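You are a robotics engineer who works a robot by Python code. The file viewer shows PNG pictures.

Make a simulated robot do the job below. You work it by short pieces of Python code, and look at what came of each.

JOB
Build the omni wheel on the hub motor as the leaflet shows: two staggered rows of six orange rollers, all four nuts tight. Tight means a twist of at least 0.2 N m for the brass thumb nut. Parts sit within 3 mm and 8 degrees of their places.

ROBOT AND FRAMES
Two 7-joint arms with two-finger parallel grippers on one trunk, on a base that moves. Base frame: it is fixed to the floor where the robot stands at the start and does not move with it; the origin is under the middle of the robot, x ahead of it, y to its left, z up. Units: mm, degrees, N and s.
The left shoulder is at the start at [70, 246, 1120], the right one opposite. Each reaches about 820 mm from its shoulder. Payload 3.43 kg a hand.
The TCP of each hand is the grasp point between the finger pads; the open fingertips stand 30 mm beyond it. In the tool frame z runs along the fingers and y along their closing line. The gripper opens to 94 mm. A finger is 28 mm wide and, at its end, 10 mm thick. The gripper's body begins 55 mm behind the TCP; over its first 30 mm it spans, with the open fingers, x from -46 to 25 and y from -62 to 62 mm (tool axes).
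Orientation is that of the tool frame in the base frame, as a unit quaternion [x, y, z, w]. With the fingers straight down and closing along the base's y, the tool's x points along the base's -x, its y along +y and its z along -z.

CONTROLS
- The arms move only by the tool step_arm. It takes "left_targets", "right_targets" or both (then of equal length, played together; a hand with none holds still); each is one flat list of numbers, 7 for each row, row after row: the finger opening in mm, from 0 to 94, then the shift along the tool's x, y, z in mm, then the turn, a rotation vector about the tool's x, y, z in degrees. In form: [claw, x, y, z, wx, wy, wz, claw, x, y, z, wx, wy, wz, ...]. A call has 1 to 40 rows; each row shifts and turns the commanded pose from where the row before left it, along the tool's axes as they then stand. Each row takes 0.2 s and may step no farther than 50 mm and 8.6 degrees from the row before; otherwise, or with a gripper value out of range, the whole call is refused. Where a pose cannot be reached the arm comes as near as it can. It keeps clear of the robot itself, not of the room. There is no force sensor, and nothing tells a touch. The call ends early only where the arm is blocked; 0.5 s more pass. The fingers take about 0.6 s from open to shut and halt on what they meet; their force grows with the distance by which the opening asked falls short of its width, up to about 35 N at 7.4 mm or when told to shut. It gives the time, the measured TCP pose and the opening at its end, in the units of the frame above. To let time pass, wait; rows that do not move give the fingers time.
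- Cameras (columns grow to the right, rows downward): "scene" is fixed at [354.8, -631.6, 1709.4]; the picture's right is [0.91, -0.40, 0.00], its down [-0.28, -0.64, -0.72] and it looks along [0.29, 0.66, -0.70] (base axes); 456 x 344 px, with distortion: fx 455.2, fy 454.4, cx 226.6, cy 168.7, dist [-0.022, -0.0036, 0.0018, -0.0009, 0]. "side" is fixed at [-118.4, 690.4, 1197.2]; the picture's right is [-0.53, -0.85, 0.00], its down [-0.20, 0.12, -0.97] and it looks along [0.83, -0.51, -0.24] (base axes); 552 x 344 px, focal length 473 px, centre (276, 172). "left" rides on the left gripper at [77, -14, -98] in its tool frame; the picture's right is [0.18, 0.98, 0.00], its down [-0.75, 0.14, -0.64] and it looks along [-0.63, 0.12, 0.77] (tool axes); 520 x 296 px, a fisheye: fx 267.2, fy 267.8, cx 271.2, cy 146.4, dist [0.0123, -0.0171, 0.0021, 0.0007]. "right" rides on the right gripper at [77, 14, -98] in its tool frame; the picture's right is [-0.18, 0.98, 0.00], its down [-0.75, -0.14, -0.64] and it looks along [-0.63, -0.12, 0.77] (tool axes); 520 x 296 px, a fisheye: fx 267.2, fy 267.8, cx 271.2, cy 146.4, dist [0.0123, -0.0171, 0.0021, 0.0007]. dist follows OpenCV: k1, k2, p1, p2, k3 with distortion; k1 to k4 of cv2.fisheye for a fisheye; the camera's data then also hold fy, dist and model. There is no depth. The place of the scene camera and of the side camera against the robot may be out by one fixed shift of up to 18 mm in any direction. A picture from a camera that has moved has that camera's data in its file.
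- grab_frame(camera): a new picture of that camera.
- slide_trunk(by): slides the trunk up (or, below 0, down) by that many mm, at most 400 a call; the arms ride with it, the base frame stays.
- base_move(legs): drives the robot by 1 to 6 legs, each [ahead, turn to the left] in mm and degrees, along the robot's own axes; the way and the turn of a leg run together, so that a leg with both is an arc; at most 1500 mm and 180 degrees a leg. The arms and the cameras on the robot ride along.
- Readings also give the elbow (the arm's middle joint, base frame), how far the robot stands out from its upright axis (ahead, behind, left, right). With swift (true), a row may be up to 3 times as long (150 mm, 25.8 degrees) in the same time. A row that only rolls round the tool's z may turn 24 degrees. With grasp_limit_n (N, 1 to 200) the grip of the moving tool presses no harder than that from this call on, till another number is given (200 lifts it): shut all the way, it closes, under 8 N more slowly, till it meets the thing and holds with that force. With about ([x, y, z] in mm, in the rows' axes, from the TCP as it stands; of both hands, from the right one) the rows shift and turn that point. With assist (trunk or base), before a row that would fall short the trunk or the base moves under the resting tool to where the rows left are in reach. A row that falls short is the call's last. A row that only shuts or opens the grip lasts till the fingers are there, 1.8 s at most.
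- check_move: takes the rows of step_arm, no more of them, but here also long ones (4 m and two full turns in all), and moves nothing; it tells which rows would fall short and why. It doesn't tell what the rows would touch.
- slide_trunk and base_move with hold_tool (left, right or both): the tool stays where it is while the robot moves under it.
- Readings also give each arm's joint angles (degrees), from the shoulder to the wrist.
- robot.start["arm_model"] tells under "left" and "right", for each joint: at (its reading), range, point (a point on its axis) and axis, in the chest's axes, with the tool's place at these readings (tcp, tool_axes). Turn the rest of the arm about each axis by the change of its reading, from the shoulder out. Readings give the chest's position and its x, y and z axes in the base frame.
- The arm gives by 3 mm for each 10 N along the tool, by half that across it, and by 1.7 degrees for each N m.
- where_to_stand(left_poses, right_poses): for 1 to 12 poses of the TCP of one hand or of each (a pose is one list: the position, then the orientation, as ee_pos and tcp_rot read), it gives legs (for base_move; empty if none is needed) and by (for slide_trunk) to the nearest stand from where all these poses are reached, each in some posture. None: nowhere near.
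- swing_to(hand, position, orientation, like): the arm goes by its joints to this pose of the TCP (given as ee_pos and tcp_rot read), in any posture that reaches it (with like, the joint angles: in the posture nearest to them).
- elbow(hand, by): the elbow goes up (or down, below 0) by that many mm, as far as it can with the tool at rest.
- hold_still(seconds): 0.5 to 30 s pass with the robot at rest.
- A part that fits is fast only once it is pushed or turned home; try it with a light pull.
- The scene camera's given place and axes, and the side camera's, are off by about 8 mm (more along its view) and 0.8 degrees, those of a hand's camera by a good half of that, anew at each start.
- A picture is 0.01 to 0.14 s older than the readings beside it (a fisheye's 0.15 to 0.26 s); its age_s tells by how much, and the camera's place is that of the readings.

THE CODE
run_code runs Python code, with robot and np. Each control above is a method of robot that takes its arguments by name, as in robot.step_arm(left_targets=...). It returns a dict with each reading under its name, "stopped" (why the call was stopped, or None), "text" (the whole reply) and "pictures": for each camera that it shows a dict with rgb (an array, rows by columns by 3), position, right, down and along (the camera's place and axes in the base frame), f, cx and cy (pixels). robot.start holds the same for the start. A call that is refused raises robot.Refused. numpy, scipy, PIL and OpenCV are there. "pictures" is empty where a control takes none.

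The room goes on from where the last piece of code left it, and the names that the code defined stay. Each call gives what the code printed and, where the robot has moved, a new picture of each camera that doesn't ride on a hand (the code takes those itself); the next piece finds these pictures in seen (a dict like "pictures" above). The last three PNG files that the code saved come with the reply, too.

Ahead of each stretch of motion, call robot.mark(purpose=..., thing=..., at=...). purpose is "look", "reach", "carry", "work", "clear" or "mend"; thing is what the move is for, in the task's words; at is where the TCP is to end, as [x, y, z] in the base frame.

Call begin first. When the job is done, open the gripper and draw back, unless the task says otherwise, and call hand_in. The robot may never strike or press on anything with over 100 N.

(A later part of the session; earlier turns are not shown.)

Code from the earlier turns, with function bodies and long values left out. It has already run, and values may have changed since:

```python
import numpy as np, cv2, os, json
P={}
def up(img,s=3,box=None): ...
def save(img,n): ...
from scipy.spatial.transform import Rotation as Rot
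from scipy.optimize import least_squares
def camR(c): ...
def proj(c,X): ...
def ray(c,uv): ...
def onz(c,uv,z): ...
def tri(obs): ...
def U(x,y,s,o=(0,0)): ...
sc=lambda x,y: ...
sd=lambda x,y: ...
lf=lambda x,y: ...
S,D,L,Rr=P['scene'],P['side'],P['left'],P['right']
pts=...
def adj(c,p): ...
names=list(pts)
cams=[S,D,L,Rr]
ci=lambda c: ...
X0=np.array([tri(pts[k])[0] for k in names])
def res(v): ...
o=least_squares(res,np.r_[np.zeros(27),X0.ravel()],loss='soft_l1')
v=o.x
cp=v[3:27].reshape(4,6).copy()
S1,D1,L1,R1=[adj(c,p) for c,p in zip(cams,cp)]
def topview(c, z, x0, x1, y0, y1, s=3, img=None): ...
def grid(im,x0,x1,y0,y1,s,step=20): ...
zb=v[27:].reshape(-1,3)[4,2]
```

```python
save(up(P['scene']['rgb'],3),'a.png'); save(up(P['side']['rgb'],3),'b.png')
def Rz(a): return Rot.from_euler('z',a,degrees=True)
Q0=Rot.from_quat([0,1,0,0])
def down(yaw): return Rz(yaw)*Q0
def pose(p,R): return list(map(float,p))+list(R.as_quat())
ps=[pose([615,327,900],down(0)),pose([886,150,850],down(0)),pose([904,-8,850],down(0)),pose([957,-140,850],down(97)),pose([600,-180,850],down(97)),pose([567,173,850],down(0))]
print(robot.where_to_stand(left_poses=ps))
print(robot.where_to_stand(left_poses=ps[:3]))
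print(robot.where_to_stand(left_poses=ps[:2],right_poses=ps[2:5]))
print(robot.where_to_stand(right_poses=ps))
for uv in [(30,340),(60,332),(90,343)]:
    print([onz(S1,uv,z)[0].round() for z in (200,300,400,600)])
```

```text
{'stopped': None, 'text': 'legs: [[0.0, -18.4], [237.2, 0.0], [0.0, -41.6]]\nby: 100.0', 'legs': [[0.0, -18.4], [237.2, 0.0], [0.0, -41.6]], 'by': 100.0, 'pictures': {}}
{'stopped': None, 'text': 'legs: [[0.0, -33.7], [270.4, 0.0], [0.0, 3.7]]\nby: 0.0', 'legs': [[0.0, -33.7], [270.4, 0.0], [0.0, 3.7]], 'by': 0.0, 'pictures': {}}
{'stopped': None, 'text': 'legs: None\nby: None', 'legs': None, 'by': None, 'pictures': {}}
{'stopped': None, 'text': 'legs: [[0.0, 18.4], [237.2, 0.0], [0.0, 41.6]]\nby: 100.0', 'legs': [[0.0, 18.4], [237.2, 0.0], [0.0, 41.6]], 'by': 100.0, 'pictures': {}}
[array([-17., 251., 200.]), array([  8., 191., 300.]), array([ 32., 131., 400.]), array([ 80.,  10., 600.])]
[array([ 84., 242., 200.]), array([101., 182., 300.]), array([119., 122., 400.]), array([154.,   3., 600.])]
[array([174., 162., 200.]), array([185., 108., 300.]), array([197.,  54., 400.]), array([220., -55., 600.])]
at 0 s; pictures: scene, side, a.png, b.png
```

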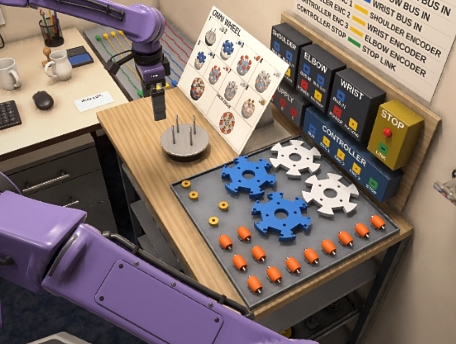

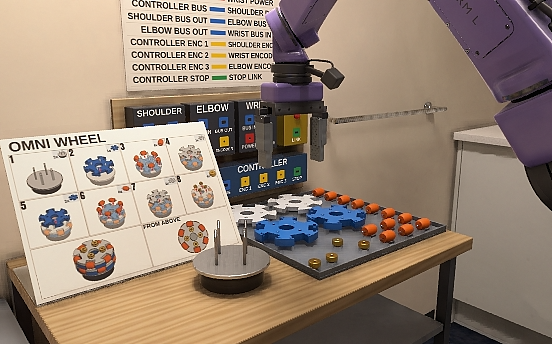

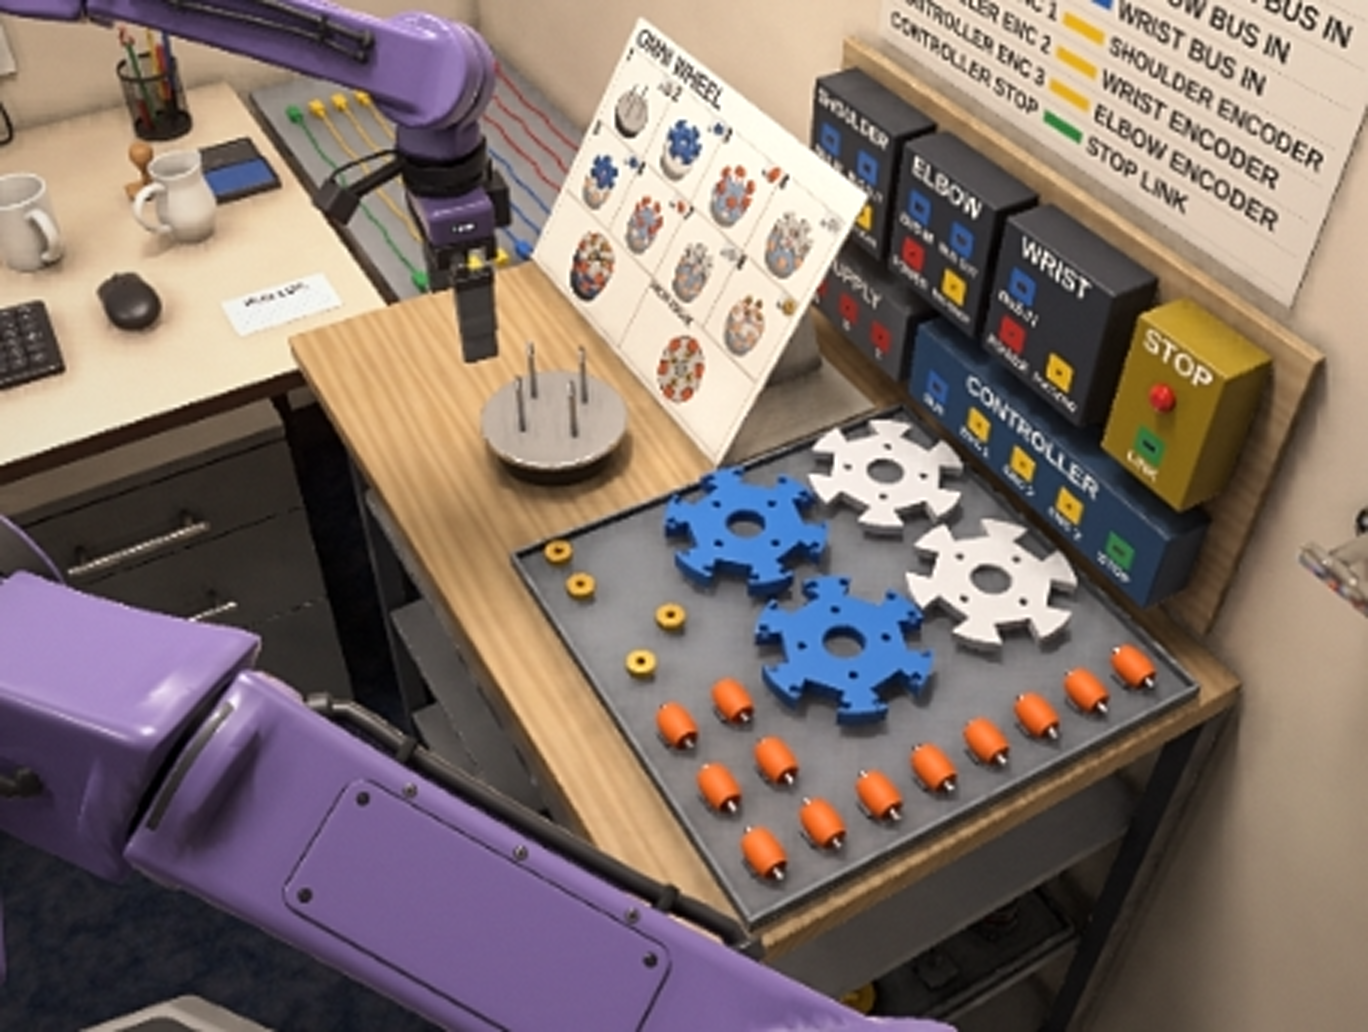

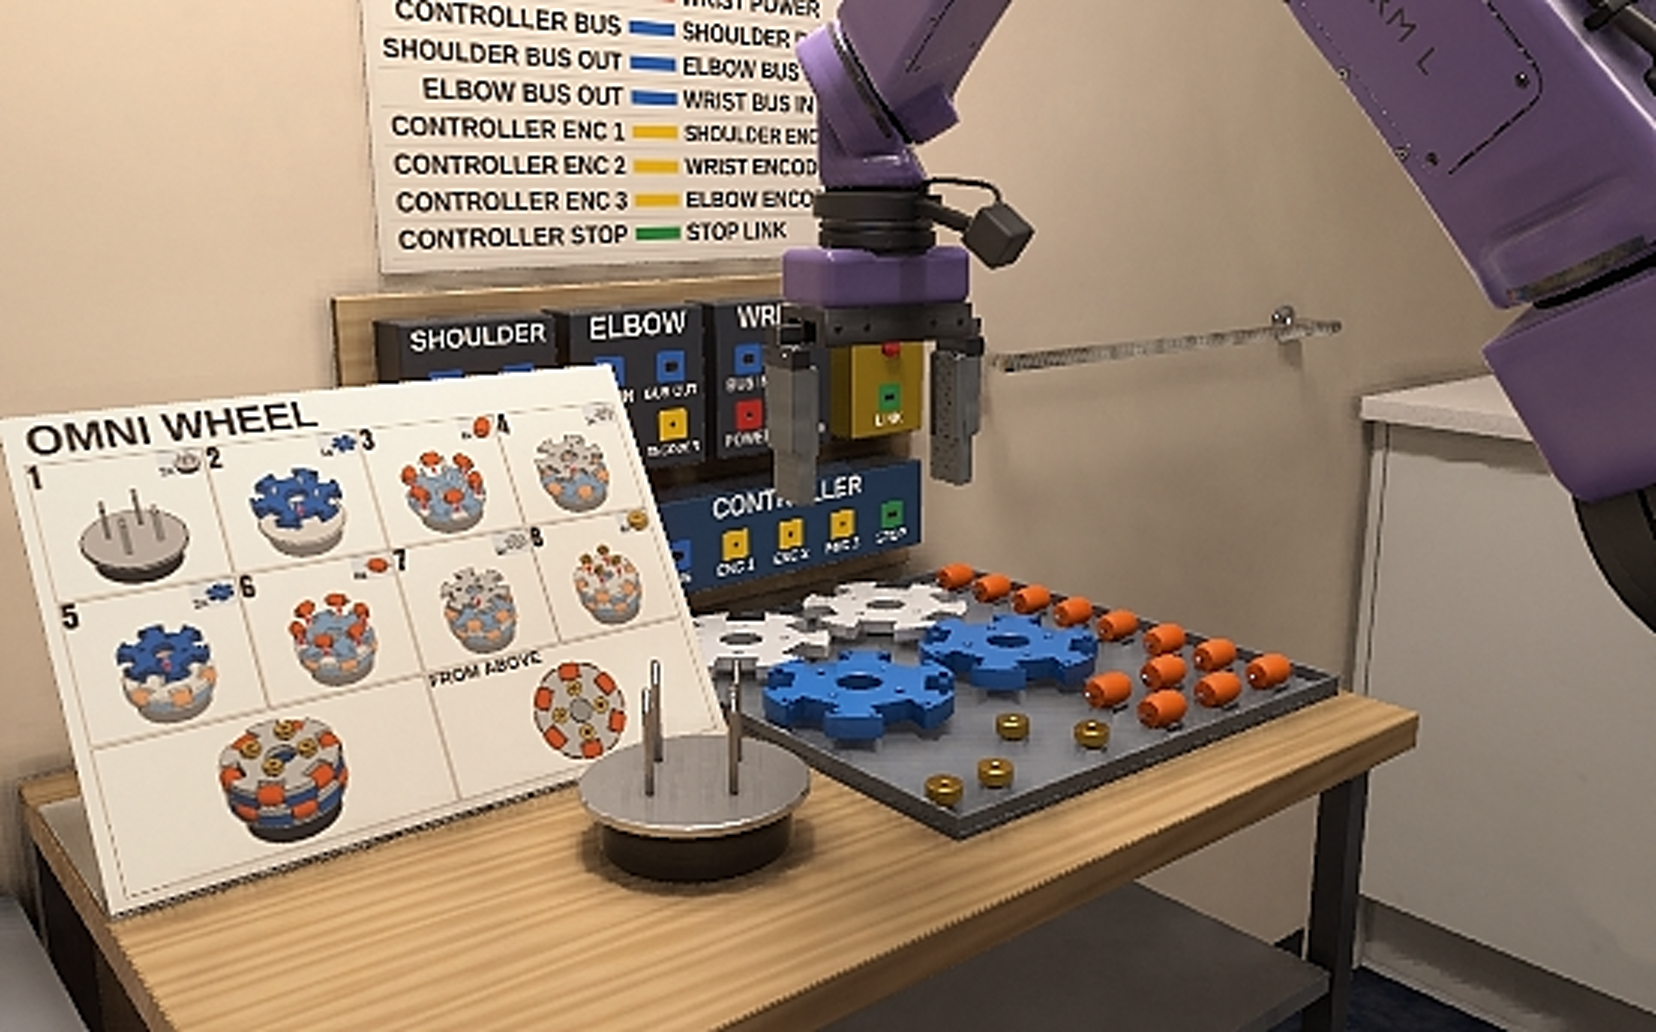

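```python
u3=lambda x,y:U(x,y,3)
def T(n,o):
    X,e=tri(o); print(n,X.round(0),e)
T('table front right',[(S1,u3(762,950)),(D1,u3(1418,714)),(R1,u3(1326,112))])
T('leaflet TL',[(S1,u3(640,17)),(D1,u3(-5,420))])
T('leaflet TR',[(S1,u3(868,196)),(D1,u3(612,365))])
T('leaflet BR',[(S1,u3(717,466)),(L1,u3(705,432))])
T('leaflet BL',[(S1,u3(531,259)),(D1,u3(112,915)),(L1,u3(1332,459))])
T('stop btn',[(S1,u3(1162,398)),(D1,u3(890,348)),(R1,u3(1490,816))])
T('stop link',[(S1,u3(1150,445)),(D1,u3(890,396)),(R1,u3(1468,768))])
T('stop box BR',[(S1,u3(1180,510)),(D1,u3(922,429))])
T('ctrl BR',[(S1,u3(1146,608)),(D1,u3(921,543))])
T('ctrl TR',[(S1,u3(1160,545)),(D1,u3(921,462))])
T('shoulder TL',[(S1,u3(816,78)),(D1,u3(378,322))])
T('board TL',[(S1,u3(845,40)),(D1,u3(333,300))])
for n,uv in dict(tFL=u3(290,340),tFR=u3(762,950),tBR=u3(1242,685)).items(): print(n,onz(S1,uv,803).round())
print('desk',onz(S1,u3(0,465),740).round(),onz(S1,u3(290,372),740).round())
T('cabinet corner',[(D1,u3(1362,398)),(R1,u3(190,535))])
print('cab floor',onz(R1,u3(608,380),0).round(),onz(R1,u3(390,0),0).round(), onz(R1,u3(660,385),0).round(),onz(R1,u3(1070,272),0).round())
save(up(P['side']['rgb'],10,(240,80,345,180)),'a.png')
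save(up(P['scene']['rgb'],10,(110,40,190,130)),'b.png')
```

```text
table front right [ 541. -246.  802.] [array([-15.3,   9.4]), array([-7.8, -4.2]), array([-2.6, 11.8])]
leaflet TL [ 842.  667. 1065.] [array([0., 0.]), array([-0. , -0.1])]
leaflet TR [ 897.  252. 1065.] [array([-0. ,  0.4]), array([-0.3, -0.4])]
leaflet BR [749. 235. 809.] [array([-0.1,  0.1]), array([0. , 0.3])]
leaflet BL [692. 647. 808.] [array([ 0.3, -0.3]), array([0.3, 0.1]), array([ 0.2, -0.4])]
stop btn [ 980.  -63. 1051.] [array([-0.4,  0.2]), array([-0.2, -0.4]), array([-0.3,  0. ])]
stop link [ 981.  -65. 1003.] [array([-0.3,  0.4]), array([-0.1,  0.3]), array([0. , 0.7])]
stop box BR [ 989. -107.  968.] [array([-0.1,  0.4]), array([-0.2, -0.3])]
ctrl BR [ 989. -108.  854.] [array([-0.1,  0.3]), array([-0.2, -0.2])]
ctrl TR [ 983. -105.  934.] [array([ 0.4, -1. ]), array([0.6, 0.6])]
shoulder TL [ 926.  418. 1100.] [array([ 0.1, -1.5]), array([1. , 1.7])]
board TL [ 967.  440. 1117.] [array([ 0. , -0.3]), array([0.2, 0.3])]
tFL [[403. 606. 803.]]
tFR [[ 579. -239.  803.]]
tBR [[1051. -177.  803.]]
desk [[ 81. 596. 740.]] [[395. 634. 740.]]
cabinet corner [ 510. -406. 1104.] [array([ 77.8, -30.6]), array([398.3,  16.1])]
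cab floor [[ 1140. -1040.     0.]] [[  369. -1167.     0.]] [[1171. -946.    0.]] [[1067. -189.    0.]]
at 0 s; pictures: a.png, b.png
```

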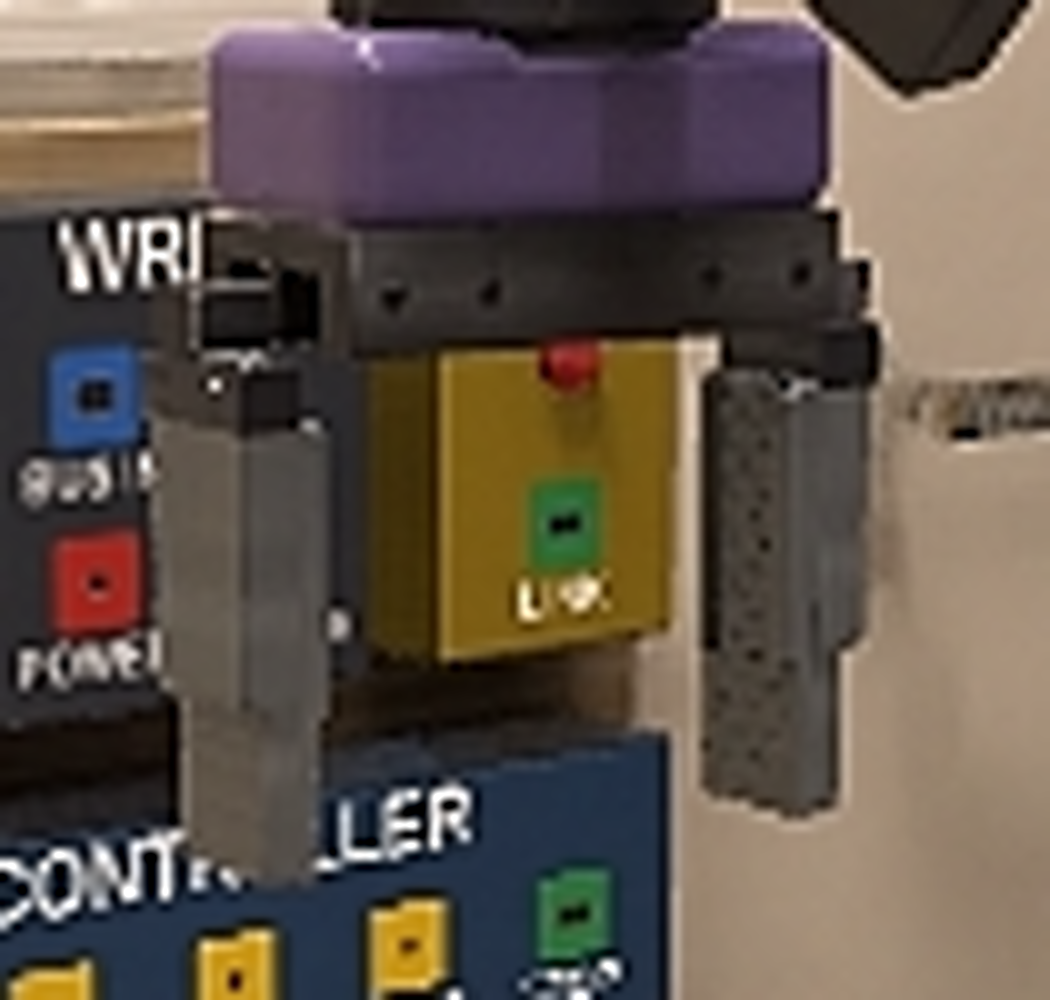

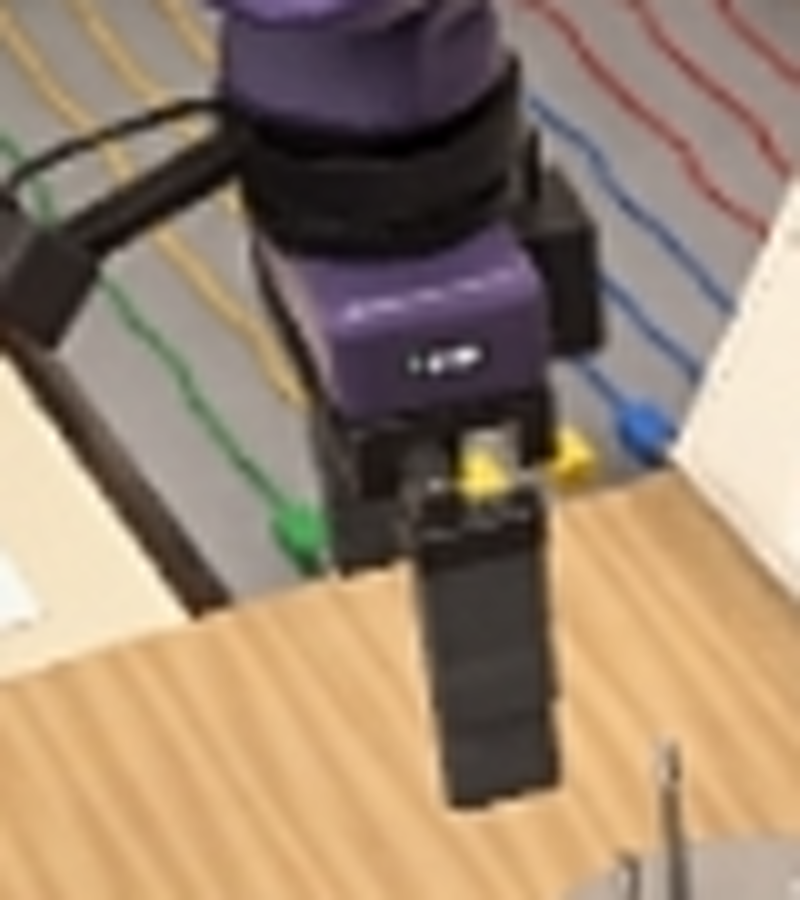

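```python
AM=robot.start['arm_model']['left']
def fk(q):
    Rm=np.eye(3); t=np.zeros(3); pts_=[]
    for i in range(7):
        p=np.array(AM['point'][i]); a=np.array(AM['axis'][i]); a=a/np.linalg.norm(a)
        pts_.append(Rm@p+t)
        Ri=Rot.from_rotvec(a*np.radians(q[i]-AM['at'][i])).as_matrix()
        t=t+Rm@(p-Ri@p); Rm=Rm@Ri
    return Rm@np.array(AM['tcp'])+t, Rot.from_matrix(Rm@np.array(AM['tool_axes']).T), pts_
print(fk(AM['at'])[:2])
def rows_between(p0,R0,poses,claw):
    rows=[]
    for p,R in poses:
        p=np.array(p,float)
        rows+= [claw]+list(R0.inv().apply(p-p0))+list((R0.inv()*R).as_rotvec(degrees=True))
        p0,R0=p,R
    return [float(x) for x in rows]
p0=np.array(robot.start['left_ee_pos']); R0=Rot.from_quat(robot.start['left_tcp_rot'])
def emu(stand,poses):
    bx,by,h,dz=stand
    return [(Rz(-h).apply(np.array(p,float)-[bx,by,dz]),Rz(-h)*R) for p,R in poses]
def lean(R,ax,a): return R*Rot.from_euler(ax,a,degrees=True)
H=np.array([615,327,0.])
tests={
'hub':[(H+[0,0,1000],down(0)),(H+[0,0,880],down(0))],
'w1':[([750,100,1000],down(0)),([886,120,950],down(0)),([886,120,845],down(0))],
'w2':[([750,0,1000],down(0)),([904,-38,950],down(0)),([904,-38,845],down(0))],
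'far':[([750,0,1000],down(-40)),([957,-140,930],down(-82.4)),([957,-140,845],down(-82.4))],
'near':[([650,0,1000],down(-40)),([590,-50,930],down(-82.4)),([590,-50,845],down(-82.4))],
'near2':[([650,0,1000],down(-40)),([605,-180,930],down(-82.4)),([605,-180,845],down(-82.4))],
'nut':[([600,170,1000],down(0)),([567,173,900],down(0)),([567,173,840],down(0))],
'hubnear':[(H+[-60,0,1000],down(0)),(H+[-60,0,890],down(-40)),(H+[-60,0,890],lean(down(-82),'x',25)),(H+[-60,0,890],lean(down(-82),'x',-25))],
}
for stand in [(195,-30,-45,0),(195,-30,-30,0),(195,-30,-45,100),(200,-60,-35,60)]:
    print('==',stand)
    for k,ps in tests.items():
        r=robot.check_move(left_targets=rows_between(p0,R0,emu(stand,ps),60))
        print(k,r['text'][:300].replace('\n',' | '))
```

```text
(array([530.2, 260.1, -58. ]), Rotation.from_matrix(array([[-9.99999855e-01, -1.99974970e-04,  5.00009925e-04],
                            [-2.00024970e-04,  9.99999975e-01, -9.99499850e-05],
                            [-4.99989925e-04, -1.00049985e-04, -9.99999870e-01]])))
== (195, -30, -45, 0)
hub left hand would fall short: row 1, 2 (row 1: joint 2, 6 at its end (1 is at the shoulder); short by 119.0 mm and 10.0 degrees; another posture of the arm reaches the last pose; with assist the robot looks for a place from which the rows are in reach)
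w1 every row is in reach
w2 every row is in reach
far every row is in reach
near left hand would fall short: row 2, 3 (row 2: joint 4 at its end (1 is at the shoulder); short by 92.0 mm and 37.0 degrees; the last pose is in reach with the trunk moved by 50.0 mm; with assist the robot looks for a place from which the rows are in reach)
near2 every row is in reach
nut left hand would fall short: row 1, 2, 3 (row 1: joint 4, 6 at its end (1 is at the shoulder); short by 141.0 mm and 15.0 degrees; the last pose is in reach with the trunk moved by 100.0 mm; with assist the robot looks for a place from which the rows are in reach)
hubnear left hand would fall short: row 1, 2, 3, 4 (row 1: joint 4, 6 at its end (1 is at the shoulder); short by 283.0 mm and 22.0 degrees; the last pose is in reach with the trunk moved by 50.0 mm; with assist the robot looks for a place from which the rows are in reach)
== (195, -30, -30, 0)
hub every row is in reach
w1 every row is in reach
w2 every row is in reach
far left hand would fall short: row 2, 3 (row 2: the arm is stretched; short by 19.0 mm and 3.0 degrees; no clear posture reaches the last pose from here; it does with the base 100.0 mm ahead and 0.0 to the left; it does with the tool turned by [18.0, -24.0, 0.0] degrees about the base axes; with assist
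near every row is in reach
near2 every row is in reach
nut left hand would fall short: row 1, 2, 3 (row 1: joint 4 at its end (1 is at the shoulder); short by 35.0 mm and 3.0 degrees; the last pose is in reach with the trunk moved by 100.0 mm; with assist the robot looks for a place from which the rows are in reach)
hubnear left hand would fall short: row 1, 2, 3, 4 (row 1: joint 2, 4, 6 at its end (1 is at the shoulder); short by 23.0 mm and 2.0 degrees; the last pose is in reach with the trunk moved by -250.0 mm; with assist the robot looks for a place from which the rows are in reach)
== (195, -30, -45, 100)
hub left hand would fall short: row 1, 2 (row 1: joint 4 at its end (1 is at the shoulder); short by 221.0 mm and 17.0 degrees; another posture of the arm reaches the last pose; with assist the robot looks for a place from which the rows are in reach)
w1 every row is in reach
w2 every row is in reach
far every row is in reach
near left hand would fall short: row 2 (row 2: joint 1, 4 at its end (1 is at the shoulder); short by 105.0 mm and 42.0 degrees; another posture of the arm reaches the last pose; with assist the robot looks for a place from which the rows are in reach)
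near2 every row is in reach
nut left hand would fall short: row 1, 2, 3 (row 1: joint 4 at its end (1 is at the shoulder); short by 174.0 mm and 18.0 degrees; another posture of the arm reaches the last pose; with assist the robot looks for a place from which the rows are in reach)
hubnear left hand would fall short: row 1, 2, 3, 4 (row 1: joint 4 at its end (1 is at the shoulder); short by 321.0 mm and 24.0 degrees; another posture of the arm reaches the last pose; with assist the robot looks for a place from which the rows are in reach)
== (200, -60, -35, 60)
hub every row is in reach
w1 every row is in reach
w2 every row is in reach
far every row is in reach
near every row is in reach
near2 every row is in reach
nut left hand would fall short: row 1, 2, 3 (row 1: joint 4 at its end (1 is at the shoulder); short by 103.0 mm and 9.0 degrees; the last pose is in reach with the trunk moved by 50.0 mm; with assist the robot looks for a place from which the rows are in reach)
hubnear left hand would fall short: row 1, 2, 3, 4 (row 1: joint 4 at its end (1 is at the shoulder); short by 209.0 mm and 14.0 degrees; another posture of the arm reaches the last pose; with assist the robot looks for a place from which the rows are in reach)
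at 0 s; pictures: scene, side
```

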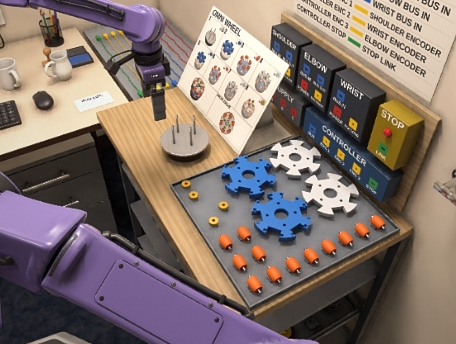

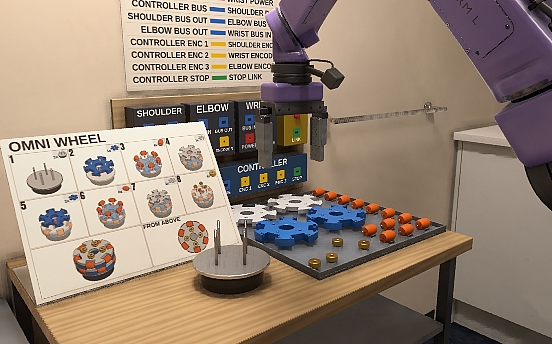

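```python
RNG=np.array(AM['range']); Q00=np.array(AM['at'])
for j4 in (2,20,60,90,120,130,144):
    q=Q00.copy(); q[3]=j4; p,R,pp=fk(q); print(j4,np.linalg.norm(pp[5]-pp[1]).round())
def ik(p,R,q0,wc=0.02):
    def f(q):
        pp,RR,_=fk(q); m=np.minimum(q-RNG[:,0],RNG[:,1]-q)
        return np.r_[pp-p,(RR*R.inv()).as_rotvec(degrees=True)*5, wc*(q-q0), 0.05*np.maximum(0,30-m)]
    o=least_squares(f,np.clip(q0,RNG[:,0]+.1,RNG[:,1]-.1),bounds=(RNG[:,0],RNG[:,1]),max_nfev=60)
    return o.x,np.linalg.norm(o.fun[:6])
keys={'hubhi':(H+[0,0,990],down(0)),'hublo':(H+[0,0,880],down(0)),
'hubnear':(H+[-65,0,890],lean(down(-90),'x',-20)),'hubright':(H+[0,-65,890],lean(down(0),'x',-20)),'hubleft':(H+[0,65,890],lean(down(0),'x',20)),
'w1':([886,120,845],down(0)),'w2':([880,-20,845],down(0)),'far':([957,-140,845],lean(down(-82.4),'x',-15)),'far2':([907,-147,845],down(-82.4)),
'near':([590,-50,845],down(-82.4)),'nut':([567,173,840],down(0)),'nuthi':([575,173,960],down(0)),'nut4':([589,26,840],down(0))}
print([ (k,keys[k][1].apply([0,0,1]).round(2)) for k in ('hubnear','hubright','hubleft','far')])
for stand in [(200,-100,-25,0),(200,-130,-20,0),(205,-150,-15,0),(200,-100,-25,60),(205,-150,-25,40),(200,-130,-20,-60)]:
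    print('==',stand, 'shoulder',(Rz(stand[2]).apply([70,246,1120])+[stand[0],stand[1],stand[3]]).round())
    for k,ps in keys.items():
        (p,R),=emu(stand,[ps]); q,e=ik(p-[2,0,1120],R,Q00)
        print('  %-9s'%k,q.round(0),round(e,1),'margin',np.minimum(q-RNG[:,0],RNG[:,1]-q).min().round(0))
```

```text
2 625.0
20 625.0
60 571.0
90 484.0
120 365.0
130 320.0
144 253.0
[('hubnear', array([ 0.34,  0.  , -0.94])), ('hubright', array([ 0.  ,  0.34, -0.94])), ('hubleft', array([ 0.  , -0.34, -0.94])), ('far', array([ 0.26,  0.03, -0.97]))]
== (200, -100, -25, 0) shoulder [ 367.   93. 1120.]
  hubhi     [166.   7. -71. 125.  30. -53. -43.] 0.0 margin 4.0
  hublo     [167.  26. -66. 125.  11. -30. -39.] 0.0 margin 3.0
  hubnear   [ 158.   20.  -84.  141. -107.   43.  -58.] 0.0 margin 3.0
  hubright  [155.   7. -46. 140. -25. -14.  12.] 0.0 margin 4.0
  hubleft   [157.  38. -77. 101.  50. -69. -59.] 0.0 margin 13.0
  w1        [128.  39.   1.  78. -17. -57.  31.] 0.0 margin 42.0
  w2        [122.  23.   8.  76. -10. -56.  42.] 0.0 margin 46.0
  far       [104.  12.  23.  47. -26. -60. -25.] 0.0 margin 35.0
  far2      [104.  14.  28.  48. -14. -74. -25.] 0.0 margin 37.0
  near      [141.  37.  19. 139. -71. -47.  29.] 0.0 margin 5.0
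  nut       [159.  23. -43. 144.  -8.  -9. -10.] 18.1 margin 0.0
  nuthi     [170.  -8. -49. 144.  32. -46. -27.] 25.1 margin 0.0
  nut4      [151.   5.  -7. 144.  -9.  -8.  30.] 5.2 margin 0.0
== (200, -130, -20, 0) shoulder [ 350.   77. 1120.]
  hubhi     [166.  10. -65. 119.  27. -54. -39.] 0.0 margin 4.0
  hublo     [165.  28. -60. 120.   8. -33. -35.] 0.0 margin 5.0
  hubnear   [ 157.   20.  -78.  137. -110.   41.  -52.] 0.0 margin 7.0
  hubright  [155.   9. -43. 136. -27. -17.  12.] 0.0 margin 8.0
  hubleft   [157.  40. -69.  95.  43. -70. -52.] 0.0 margin 13.0
  w1        [123.  36.   6.  71. -14. -60.  28.] 0.0 margin 47.0
  w2        [119.  20.  11.  71.  -9. -59.  40.] 0.0 margin 43.0
  far       [101.   7.  24.  40. -23. -62. -29.] 0.0 margin 30.0
  far2      [101.   9.  29.  42. -12. -77. -28.] 0.0 margin 32.0
  near      [141.  36.  19. 138. -70. -47.  22.] 0.0 margin 6.0
  nut       [161.  23. -41. 144. -26.  -9.   4.] 0.5 margin 0.0
  nuthi     [170.  -8. -46. 144.  33. -44. -31.] 6.7 margin 0.0
  nut4      [151.   7.  -6. 143. -17.  -9.  32.] 0.0 margin 1.0
== (205, -150, -15, 0) shoulder [ 336.   70. 1120.]
  hubhi     [166.  12. -58. 116.  23. -55. -35.] 0.0 margin 4.0
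  hublo     [163.  30. -53. 116.   3. -35. -29.] 0.0 margin 7.0
  hubnear   [ 157.   19.  -72.  134. -112.   39.  -47.] 0.0 margin 10.0
  hubright  [154.   9. -38. 132. -28. -19.  14.] 0.0 margin 12.0
  hubleft   [157.  42. -62.  91.  36. -70. -46.] 0.0 margin 13.0
  w1        [118.  32.  10.  66. -12. -63.  26.] 0.0 margin 52.0
  w2        [116.  16.  14.  66.  -8. -62.  38.] 0.0 margin 39.0
  far       [ 97.   2.  27.  32. -22. -66. -31.] 0.0 margin 25.0
  far2      [ 97.   4.  32.  34. -11. -82. -29.] 0.0 margin 27.0
  near      [139.  33.  22. 136. -68. -46.  18.] 0.0 margin 8.0
  nut       [159.  23. -36. 141. -26. -12.   6.] 0.0 margin 3.0
  nuthi     [170.  -8. -41. 142.  32. -43. -31.] 0.1 margin 0.0
  nut4      [150.   6.  -4. 140. -19. -11.  33.] 0.0 margin 4.0
== (200, -100, -25, 60) shoulder [ 367.   93. 1180.]
  hubhi     [166.  17. -68. 126.  22. -40. -43.] 0.0 margin 4.0
  hublo     [165.  38. -63. 122.  -3. -20. -32.] 0.0 margin 5.0
  hubnear   [152.  33. -78. 138. -89.  44. -74.] 0.0 margin 6.0
  hubright  [140.  11. -42. 137. -29.  -1.  16.] 0.0 margin 7.0
  hubleft   [154.  47. -72.  99.  48. -61. -62.] 0.0 margin 16.0
  w1        [118.  39.   4.  73. -17. -51.  27.] 0.0 margin 52.0
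  w2        [113.  22.   9.  71. -11. -51.  39.] 0.0 margin 45.0
  far       [ 95.   9.  22.  38. -24. -57. -28.] 0.0 margin 32.0
  far2      [ 95.  11.  27.  40. -14. -71. -28.] 0.0 margin 34.0
  near      [126.  37.  21. 134. -87. -46.  38.] 0.0 margin 10.0
  nut       [ 163.   46.  -45.  142. -111.  -22.   89.] 0.1 margin 2.0
  nuthi     [168.  10. -45. 144.  11. -27. -19.] 25.0 margin 0.0
  nut4      [136.   5.  -6. 140. -12.   5.  27.] 0.0 margin 4.0
== (205, -150, -25, 40) shoulder [ 372.   43. 1160.]
  hubhi     [165.  19. -75. 118.  28. -48. -50.] 0.0 margin 5.0
  hublo     [165.  37. -70. 116.  13. -28. -47.] 0.0 margin 5.0
  hubnear   [ 154.   34.  -86.  130. -104.   48.  -65.] 0.0 margin 14.0
  hubright  [147.  18. -52. 134. -34.  -5.  10.] 0.0 margin 10.0
  hubleft   [153.  50. -77.  89.  51. -71. -61.] 0.0 margin 17.0
  w1        [124.  45.   0.  75. -19. -54.  24.] 0.0 margin 46.0
  w2        [120.  28.   5.  77. -14. -50.  36.] 0.0 margin 50.0
  far       [104.  18.  22.  55. -33. -51. -27.] 0.0 margin 41.0
  far2      [104.  21.  27.  56. -21. -66. -28.] 0.0 margin 44.0
  near      [138.  50.  10. 141. -88. -51.  31.] 0.0 margin 3.0
  nut       [163.  37. -54. 141. -96.  -6.  63.] 0.2 margin 3.0
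  nuthi     [170.   6. -58. 144.  19. -31. -35.] 11.2 margin 0.0
  nut4      [154.  48. -17. 144. -95. -37. 100.] 1.2 margin 0.0
== (200, -130, -20, -60) shoulder [ 350.   77. 1060.]
  hubhi     [167.   3. -68. 116.  31. -67. -36.] 0.0 margin 3.0
  hublo     [166.  17. -62. 120.  20. -44. -39.] 0.0 margin 4.0
  hubnear   [ 158.    8.  -83.  138. -127.   49.  -39.] 0.0 margin 6.0
  hubright  [165.   2. -45. 136. -15. -29.   3.] 0.0 margin 5.0
  hubleft   [159.  33. -73.  96.  46. -79. -48.] 0.0 margin 11.0
  w1        [131.  36.   4.  73. -13. -67.  31.] 0.0 margin 39.0
  w2        [126.  21.  11.  73.  -7. -66.  42.] 0.0 margin 44.0
  far       [108.   9.  26.  44. -22. -68. -27.] 0.0 margin 32.0
  far2      [108.  11.  30.  45. -10. -83. -25.] 0.0 margin 34.0
  near      [147.  50.  27. 140. -58. -67.  23.] 0.0 margin 4.0
  nut       [169.  11. -43. 144.   6. -25. -17.] 12.7 margin 0.0
  nuthi     [170. -23. -52. 142.  45. -63. -33.] 2.5 margin 0.0
  nut4      [165.   7.  -7. 144.  -6. -25.  30.] 7.0 margin 0.0
at 0 s; pictures: none, as the robot has not moved
```

```python
print(onz(D1,u3(1418,714),803).round(),onz(R1,u3(1326,112),803).round(), onz(D1,u3(640,1030),803).round(),onz(S1,u3(700,930),803).round())
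print('counter',onz(R1,u3(0,305),900).round(),onz(R1,u3(330,690),900).round(),onz(D1,u3(1362,398),900).round())
def stand_for(sx,sy,h,dz=0):
    b=np.array([sx,sy,0])-Rz(h).apply([70,246,0]); return (b[0],b[1],h,dz)
def hubpose(az,yaw,tilt=20,z=890,r=65):
    u=np.array([np.cos(np.radians(az)),np.sin(np.radians(az)),0]); t=np.cross([0,0,1],u)
    R=Rot.from_rotvec(t*tilt,degrees=True)*down(yaw)
    return (H+u*(r+9)+[0,0,z],R)
for st in [stand_for(335,70,-15),stand_for(335,70,-25),stand_for(335,70,-35),stand_for(335,70,-25,50),stand_for(305,85,-20)]:
    print('==',np.round(st))
    h=st[2]
    T_={'hub':[([720,80,1000],down(h)),([640,200,990],down(0)),(H+[0,0,990],down(0)),(H+[0,0,880],down(0))],
    'far':[([750,0,1000],down(-40)),([940,-140,930],down(-82.4)),([950,-140,845],lean(down(-82.4),'x',-15))],
    'far2':[([750,0,1000],down(-40)),([907,-147,930],down(-82.4)),([907,-147,845],down(-82.4))],
    'w2':[([750,0,1000],down(0)),([880,-20,950],down(0)),([880,-20,845],down(0))],
    'near':[([650,0,1000],down(-40)),([590,-50,930],down(-82.4)),([590,-50,845],down(-82.4)),([590,-50,930],down(-82.4)),([615,250,950],down(-40))],
    'nut':[([650,100,1000],down(0)),([567,173,900],down(0)),([567,173,840],down(0)),([580,230,960],down(0))]}
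    for az in (15,75,135,195,255,315):
        yaw=(az-90+130)%180-130
        T_['az%d'%az]=[([720,80,1000],down(h)),([640,200,960],down(yaw)),hubpose(az,yaw,20,960),hubpose(az,yaw)]
    for k,ps in T_.items():
        r=robot.check_move(left_targets=rows_between(p0,R0,emu(st,ps),60))
        if 'every row' not in r['text']: print(k,r['text'][:200].replace('\n',' | '))
print(r)
```

```text
[[ 512. -235.  803.]] [[ 519. -243.  803.]] [[445. 443. 803.]] [[ 544. -208.  803.]]
counter [[  415. -1028.   900.]] [[ 803. -981.  900.]] [[ 1188. -1020.   900.]]
== [ 204. -150.  -15.    0.]
far left hand would fall short: row 2 (row 2: the arm is stretched; short by 14.0 mm and 2.0 degrees; another posture of the arm reaches the last pose; with assist the robot looks for a place from which t
az195 left hand would fall short: row 4 (row 4: joint 1, 7 at its end (1 is at the shoulder); short by 59.0 mm and 1.0 degrees; another posture of the arm reaches the last pose; with assist the robot looks 
== [ 168. -123.  -25.    0.]
far left hand would fall short: row 2 (row 2: the arm is stretched; short by 13.0 mm and 2.0 degrees; another posture of the arm reaches the last pose; with assist the robot looks for a place from which t
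az195 left hand would fall short: row 4 (row 4: joint 1, 7 at its end (1 is at the shoulder); short by 64.0 mm and 0.0 degrees; another posture of the arm reaches the last pose; with assist the robot looks 
== [137. -91. -35.   0.]
far left hand would fall short: row 2 (row 2: the arm is stretched; short by 14.0 mm and 2.0 degrees; another posture of the arm reaches the last pose; with assist the robot looks for a place from which t
az195 left hand would fall short: row 4 (row 4: joint 1, 7 at its end (1 is at the shoulder); short by 67.0 mm and 0.0 degrees; another posture of the arm reaches the last pose; with assist the robot looks 
== [ 168. -123.  -25.   50.]
far left hand would fall short: row 2, 3 (row 2: the arm is stretched; short by 17.0 mm and 3.0 degrees; another posture of the arm reaches the last pose; with assist the robot looks for a place from whic
az195 left hand would fall short: row 3, 4 (row 3: joint 1, 7 at its end (1 is at the shoulder); short by 25.0 mm and 4.0 degrees; another posture of the arm reaches the last pose; with assist the robot loo
== [ 155. -122.  -20.    0.]
far left hand would fall short: row 2, 3 (row 2: the arm is stretched; short by 50.0 mm and 8.0 degrees; no clear posture reaches the last pose from here; it does with the base 100.0 mm ahead and 0.0 to t
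far2 left hand would fall short: row 2, 3 (row 2: the arm is stretched; short by 19.0 mm and 3.0 degrees; no clear posture reaches the last pose from here; it does with the base 100.0 mm ahead and 0.0 to t
az195 left hand would fall short: row 4 (row 4: joint 1, 7 at its end (1 is at the shoulder); short by 42.0 mm and 0.0 degrees; another posture of the arm reaches the last pose; with assist the robot looks 
{'stopped': None, 'text': 'every row is in reach', 'every row is in reach': '', 'pictures': {}}
at 0 s; pictures: scene, side
```

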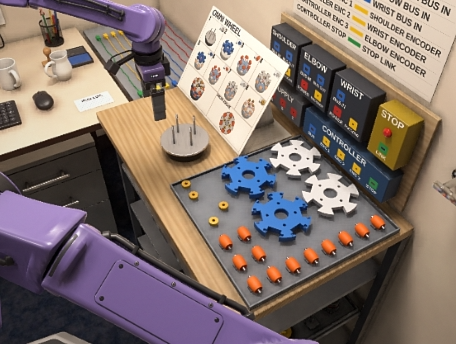

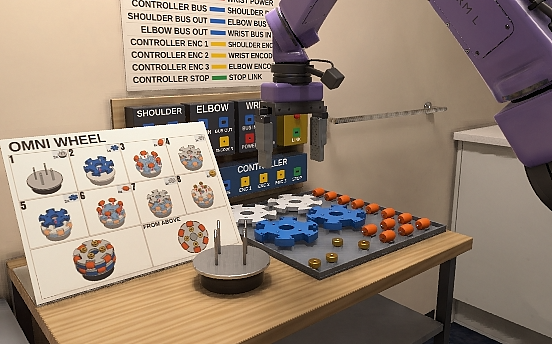

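```python
def sim_legs(legs,s=(0,0,0)):
    x,y,h=s
    for L_,t in legs:
        c=L_*np.sinc(np.radians(t/2)/np.pi); a=np.radians(h+t/2); x+=c*np.cos(a); y+=c*np.sin(a); h+=t
    return np.array([x,y,h])
o=least_squares(lambda v:sim_legs([[v[0],-50],[v[1],25]])-[168,-123,-25],[50,150]); print(o.x,o.fun)
legs=[[float(o.x[0]),-50],[float(o.x[1]),25]]
VIEWS=[]
def snap(tag,cam='left'):
    r=robot.grab_frame(camera=cam); c=r['pictures'][cam]; c=dict(c); c['tag']=tag
    c['rd']={k:v for k,v in r.items() if k not in('pictures','text')}
    VIEWS.append(c); return c
v0=snap('start'); print(v0['rd'], v0['position'], L['position'])
if np.abs(o.fun).max()<3 and min(o.x)>=0:
    robot.mark(purpose='reach',thing='first blue plate',at=[760,-111,1062])
    r=robot.base_move(legs=legs); print(r['text'])
    v1=snap('afterbase'); save(up(v1['rgb'],3),'a.png')
```

```text
[ 22.3694409  188.50000129] [2.84217094e-14 0.00000000e+00 0.00000000e+00]
{'stopped': None, 'taken': ''} [ 453.6  244.7 1159.7] [ 453.6  244.7 1159.7]
clock: 4.7
left_ee_pos: [756.7, -109.0, 1061.8]
left_tcp_rot: [0.216, 0.976, 0.0, 0.0]
left_opening: 94.4
left_joint angles: [153.1, 20.2, 15.9, 91.5, -3.9, -80.6, 39.7]
left_elbow: [507.4, 95.4, 1352.2]
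right_ee_pos: [359.9, -784.4, 1093.5]
right_tcp_rot: [0.216, 0.976, 0.0, 0.0]
right_opening: 94.2
right_joint angles: [153.4, 6.2, -41.0, 85.4, 37.8, -83.9, -20.0]
right_elbow: [238.1, -480.2, 1363.6]
trunk travel left (down, up): [-700.0, 140.0]
robot x, y, heading: [165.0, -124.9, -24.6]
stands out: [589.0, 272.0, 407.0, 581.0]
chest position: [165.4, -121.6, 1120.4]
chest axes: [[0.9071, -0.4208, 0.0006], [0.4208, 0.9071, 0.0005], [-0.0008, -0.0002, 1.0]]
at 5 s; pictures: scene, side, a.png
```

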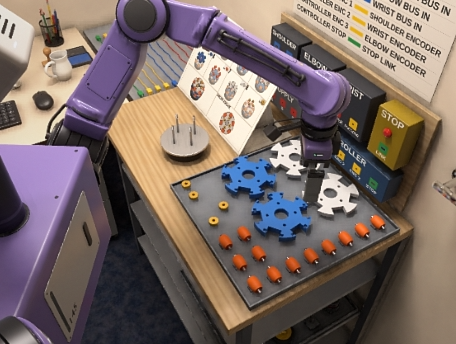

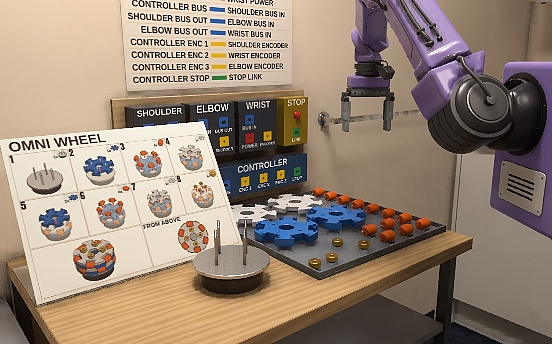

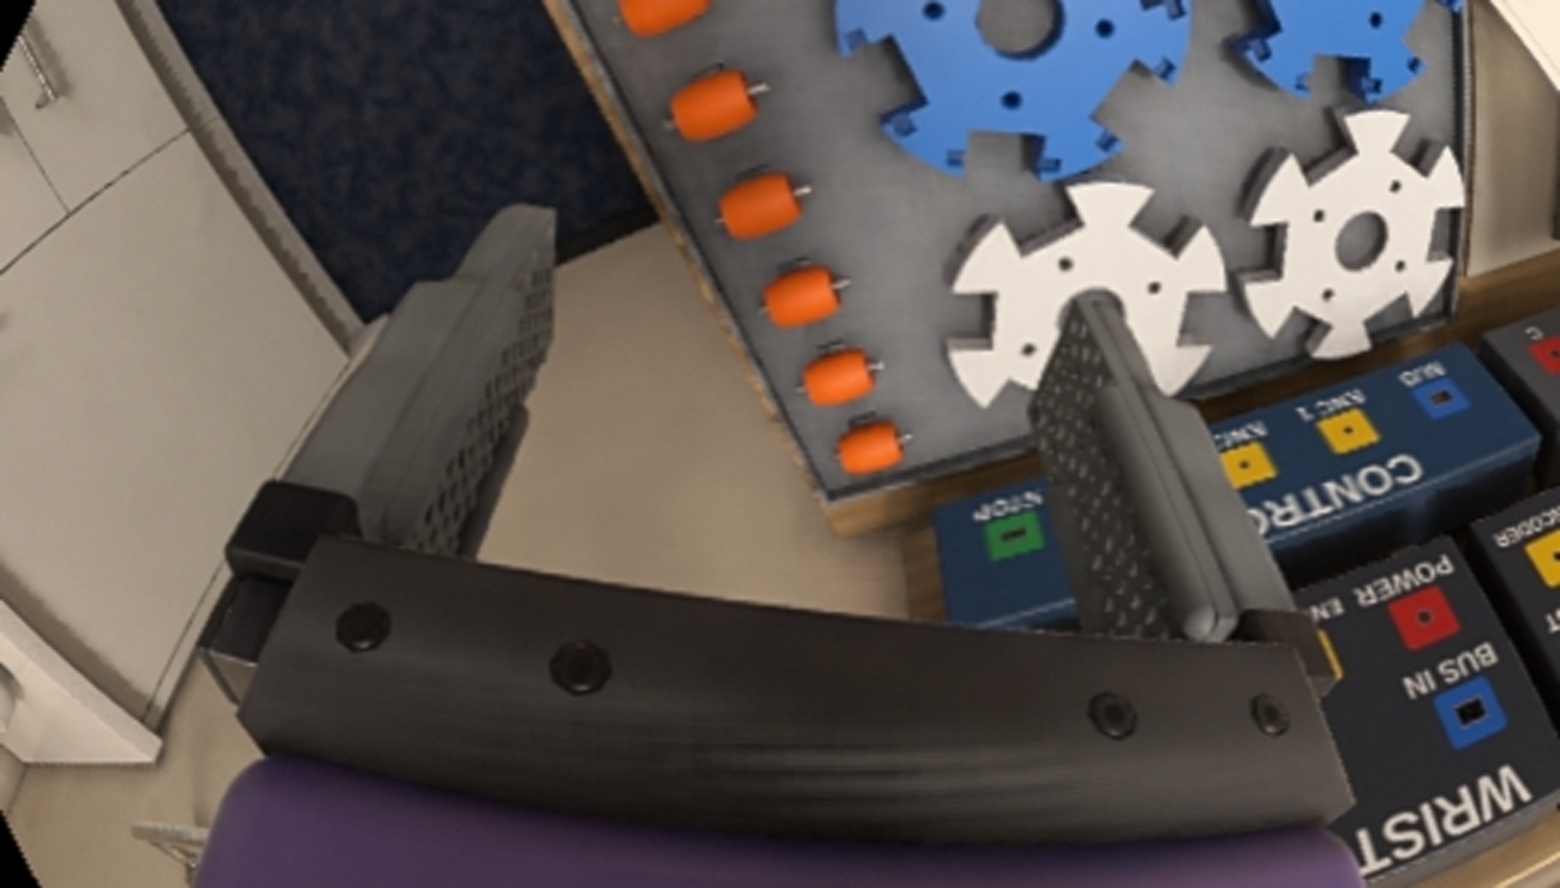

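```python
from scipy.spatial.transform import Slerp
LAST=r
def meas(r=None):
    r=r or LAST; return np.array(r['left_ee_pos'],float),Rot.from_quat(r['left_tcp_rot'])
v0['rd']={k:v for k,v in robot.start.items() if k not in('pictures','text','arm_model')}; v1['rd']={k:v for k,v in r.items() if k not in('pictures','text')}
CMD=list(meas()); CLAW=94.
def snap(tag,cam='left'):
    r=robot.grab_frame(camera=cam); c=dict(r['pictures'][cam]); c['tag']=tag
    c['rd']={k:v for k,v in LAST.items() if k not in('pictures','text')}; c['cmd']=(CMD[0].copy(),CMD[1])
    if cam=='left': VIEWS.append(c)
    return c
def offs(c):
    p,R=meas(c['rd']); return R.inv().apply(c['position']-p).round(2),(R.inv().as_matrix()@camR(c).T).T.round(4).tolist()
print(offs(v0)); print(offs(v1)); print(r['left_tcp_rot'],r['left_ee_pos'])
def plan(wps,claw=None,v=40.,w=7.5,blend=30.,vend=None,start=None,acc=14.):
    """wps: list of (p,R[,claw]); corners rounded; returns rows and last pose"""
    p0,R0=start or CMD; c0=CLAW
    Ps=[np.array(p0,float)]; Rs=[R0]; Cs=[c0]
    for wp in wps:
        Ps.append(np.array(wp[0],float)); Rs.append(wp[1]); Cs.append(wp[2] if len(wp)>2 else (claw if claw is not None else Cs[-1]))
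    seg=[max(np.linalg.norm(Ps[i+1]-Ps[i]),(Rs[i].inv()*Rs[i+1]).magnitude()*57.3*v/w,1e-3) for i in range(len(wps))]
    s=np.r_[0,np.cumsum(seg)]; Ltot=s[-1]; sl=Slerp(s,Rot.concatenate(Rs)); Pm=np.array(Ps)
    def pos(t):
        for i in range(1,len(s)-1):
            b=min(blend,seg[i-1]/2,seg[i]/2)
            if abs(t-s[i])<b:
                u=(t-s[i]+b)/(2*b); A=Pm[i]+(Pm[i-1]-Pm[i])*b/seg[i-1]; B=Pm[i]+(Pm[i+1]-Pm[i])*b/seg[i]
                return (1-u)**2*A+2*u*(1-u)*Pm[i]+u*u*B
        return np.array([np.interp(t,s,Pm[:,k]) for k in range(3)])
    a=min(acc,v); n=1
    while True:
        st=np.array([min(v,a*(i+1),(vend or a)+a*(n-1-i)) for i in range(n)])
        if st.sum()>=Ltot: break
        n+=1
    ts=np.minimum(np.cumsum(st)*Ltot/st.sum(),Ltot)
    rows=[]; pp,RR=Ps[0],Rs[0]
    for t in ts:
        p,R=pos(t),sl(t); c=float(np.interp(t,s,Cs))
        rows.append([c]+list(RR.inv().apply(p-pp))+list((RR.inv()*R).as_rotvec(degrees=True))); pp,RR=p,R
    return rows,(pp,RR),Cs[-1]
def yawof(R): 
    y=R.apply([0,1,0]); return np.degrees(np.arctan2(-y[0],y[1]))
def report():
    p,R=meas(); print('t',LAST['clock'],'tcp',p,'err',(p-CMD[0]).round(1),'rot err',(R*CMD[1].inv()).as_rotvec(degrees=True).round(2),'yaw',round(yawof(R),1),'open',LAST['left_opening'],'q',LAST['left_joint angles'],'chest z',LAST['chest position'][2],'stopped',LAST['stopped'])
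def send(rows,end,cl,check=True,**kw):
    global LAST,CMD,CLAW
    if check:
        ck=robot.check_move(left_targets=[float(x) for r_ in rows[:40] for x in r_])
        if 'every row is in reach' not in ck['text']: raise RuntimeError(ck['text'])
    for i in range(0,len(rows),40):
        LAST=robot.step_arm(left_targets=[float(x) for r_ in rows[i:i+40] for x in r_],**kw)
        if LAST['stopped']: break
    CMD=[np.array(end[0]),end[1]]; CLAW=cl; report()
    if LAST['stopped']: print(LAST['text']); raise RuntimeError('stopped')
def go(wps,claw=None,limit=None,**kw):
    rows,end,cl=plan(wps,claw,**kw); send(rows,end,cl,**({'grasp_limit_n':limit} if limit else {}))
def uvec(a): return np.array([np.cos(np.radians(a)),np.sin(np.radians(a)),0.])
g=np.array([731.4,131.9,0])+30.65*uvec(113.7)
robot.mark(purpose='reach',thing='first blue plate',at=[g[0],g[1],845])
go([(g+[-25,-10,965],down(23.7),51.5)])
v2=snap('b1_hi'); print(offs(v2)); save(up(v2['rgb'],3),'a.png')
```

```text
(array([ 77.5, -16. , -97.4]), [[0.1835, 0.983, -0.0007], [-0.7543, 0.1404, -0.6413], [-0.6303, 0.1182, 0.7673]])
(array([ 78.11, -15.84, -98.6 ]), [[0.1851, 0.9826, -0.0015], [-0.7534, 0.141, -0.6423], [-0.631, 0.1201, 0.7664]])
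[0.216, 0.976, 0.0, 0.0] [756.7, -109.0, 1061.8]
t 7.4 tcp [694.  150.5 965.9] err [-0.1  0.5  0.9] rot err [ 0.07  0.25 -0.05] yaw 23.7 open 51.3 q [168.5, 17.1, -33.4, 118.7, 1.8, -49.9, 33.7] chest z 1119.1 stopped None
(array([ 76.57, -13.51, -96.17]), [[0.1865, 0.9825, 0.0016], [-0.7519, 0.1438, -0.6434], [-0.6323, 0.1188, 0.7655]])
at 7 s; pictures: scene, side, a.png
```

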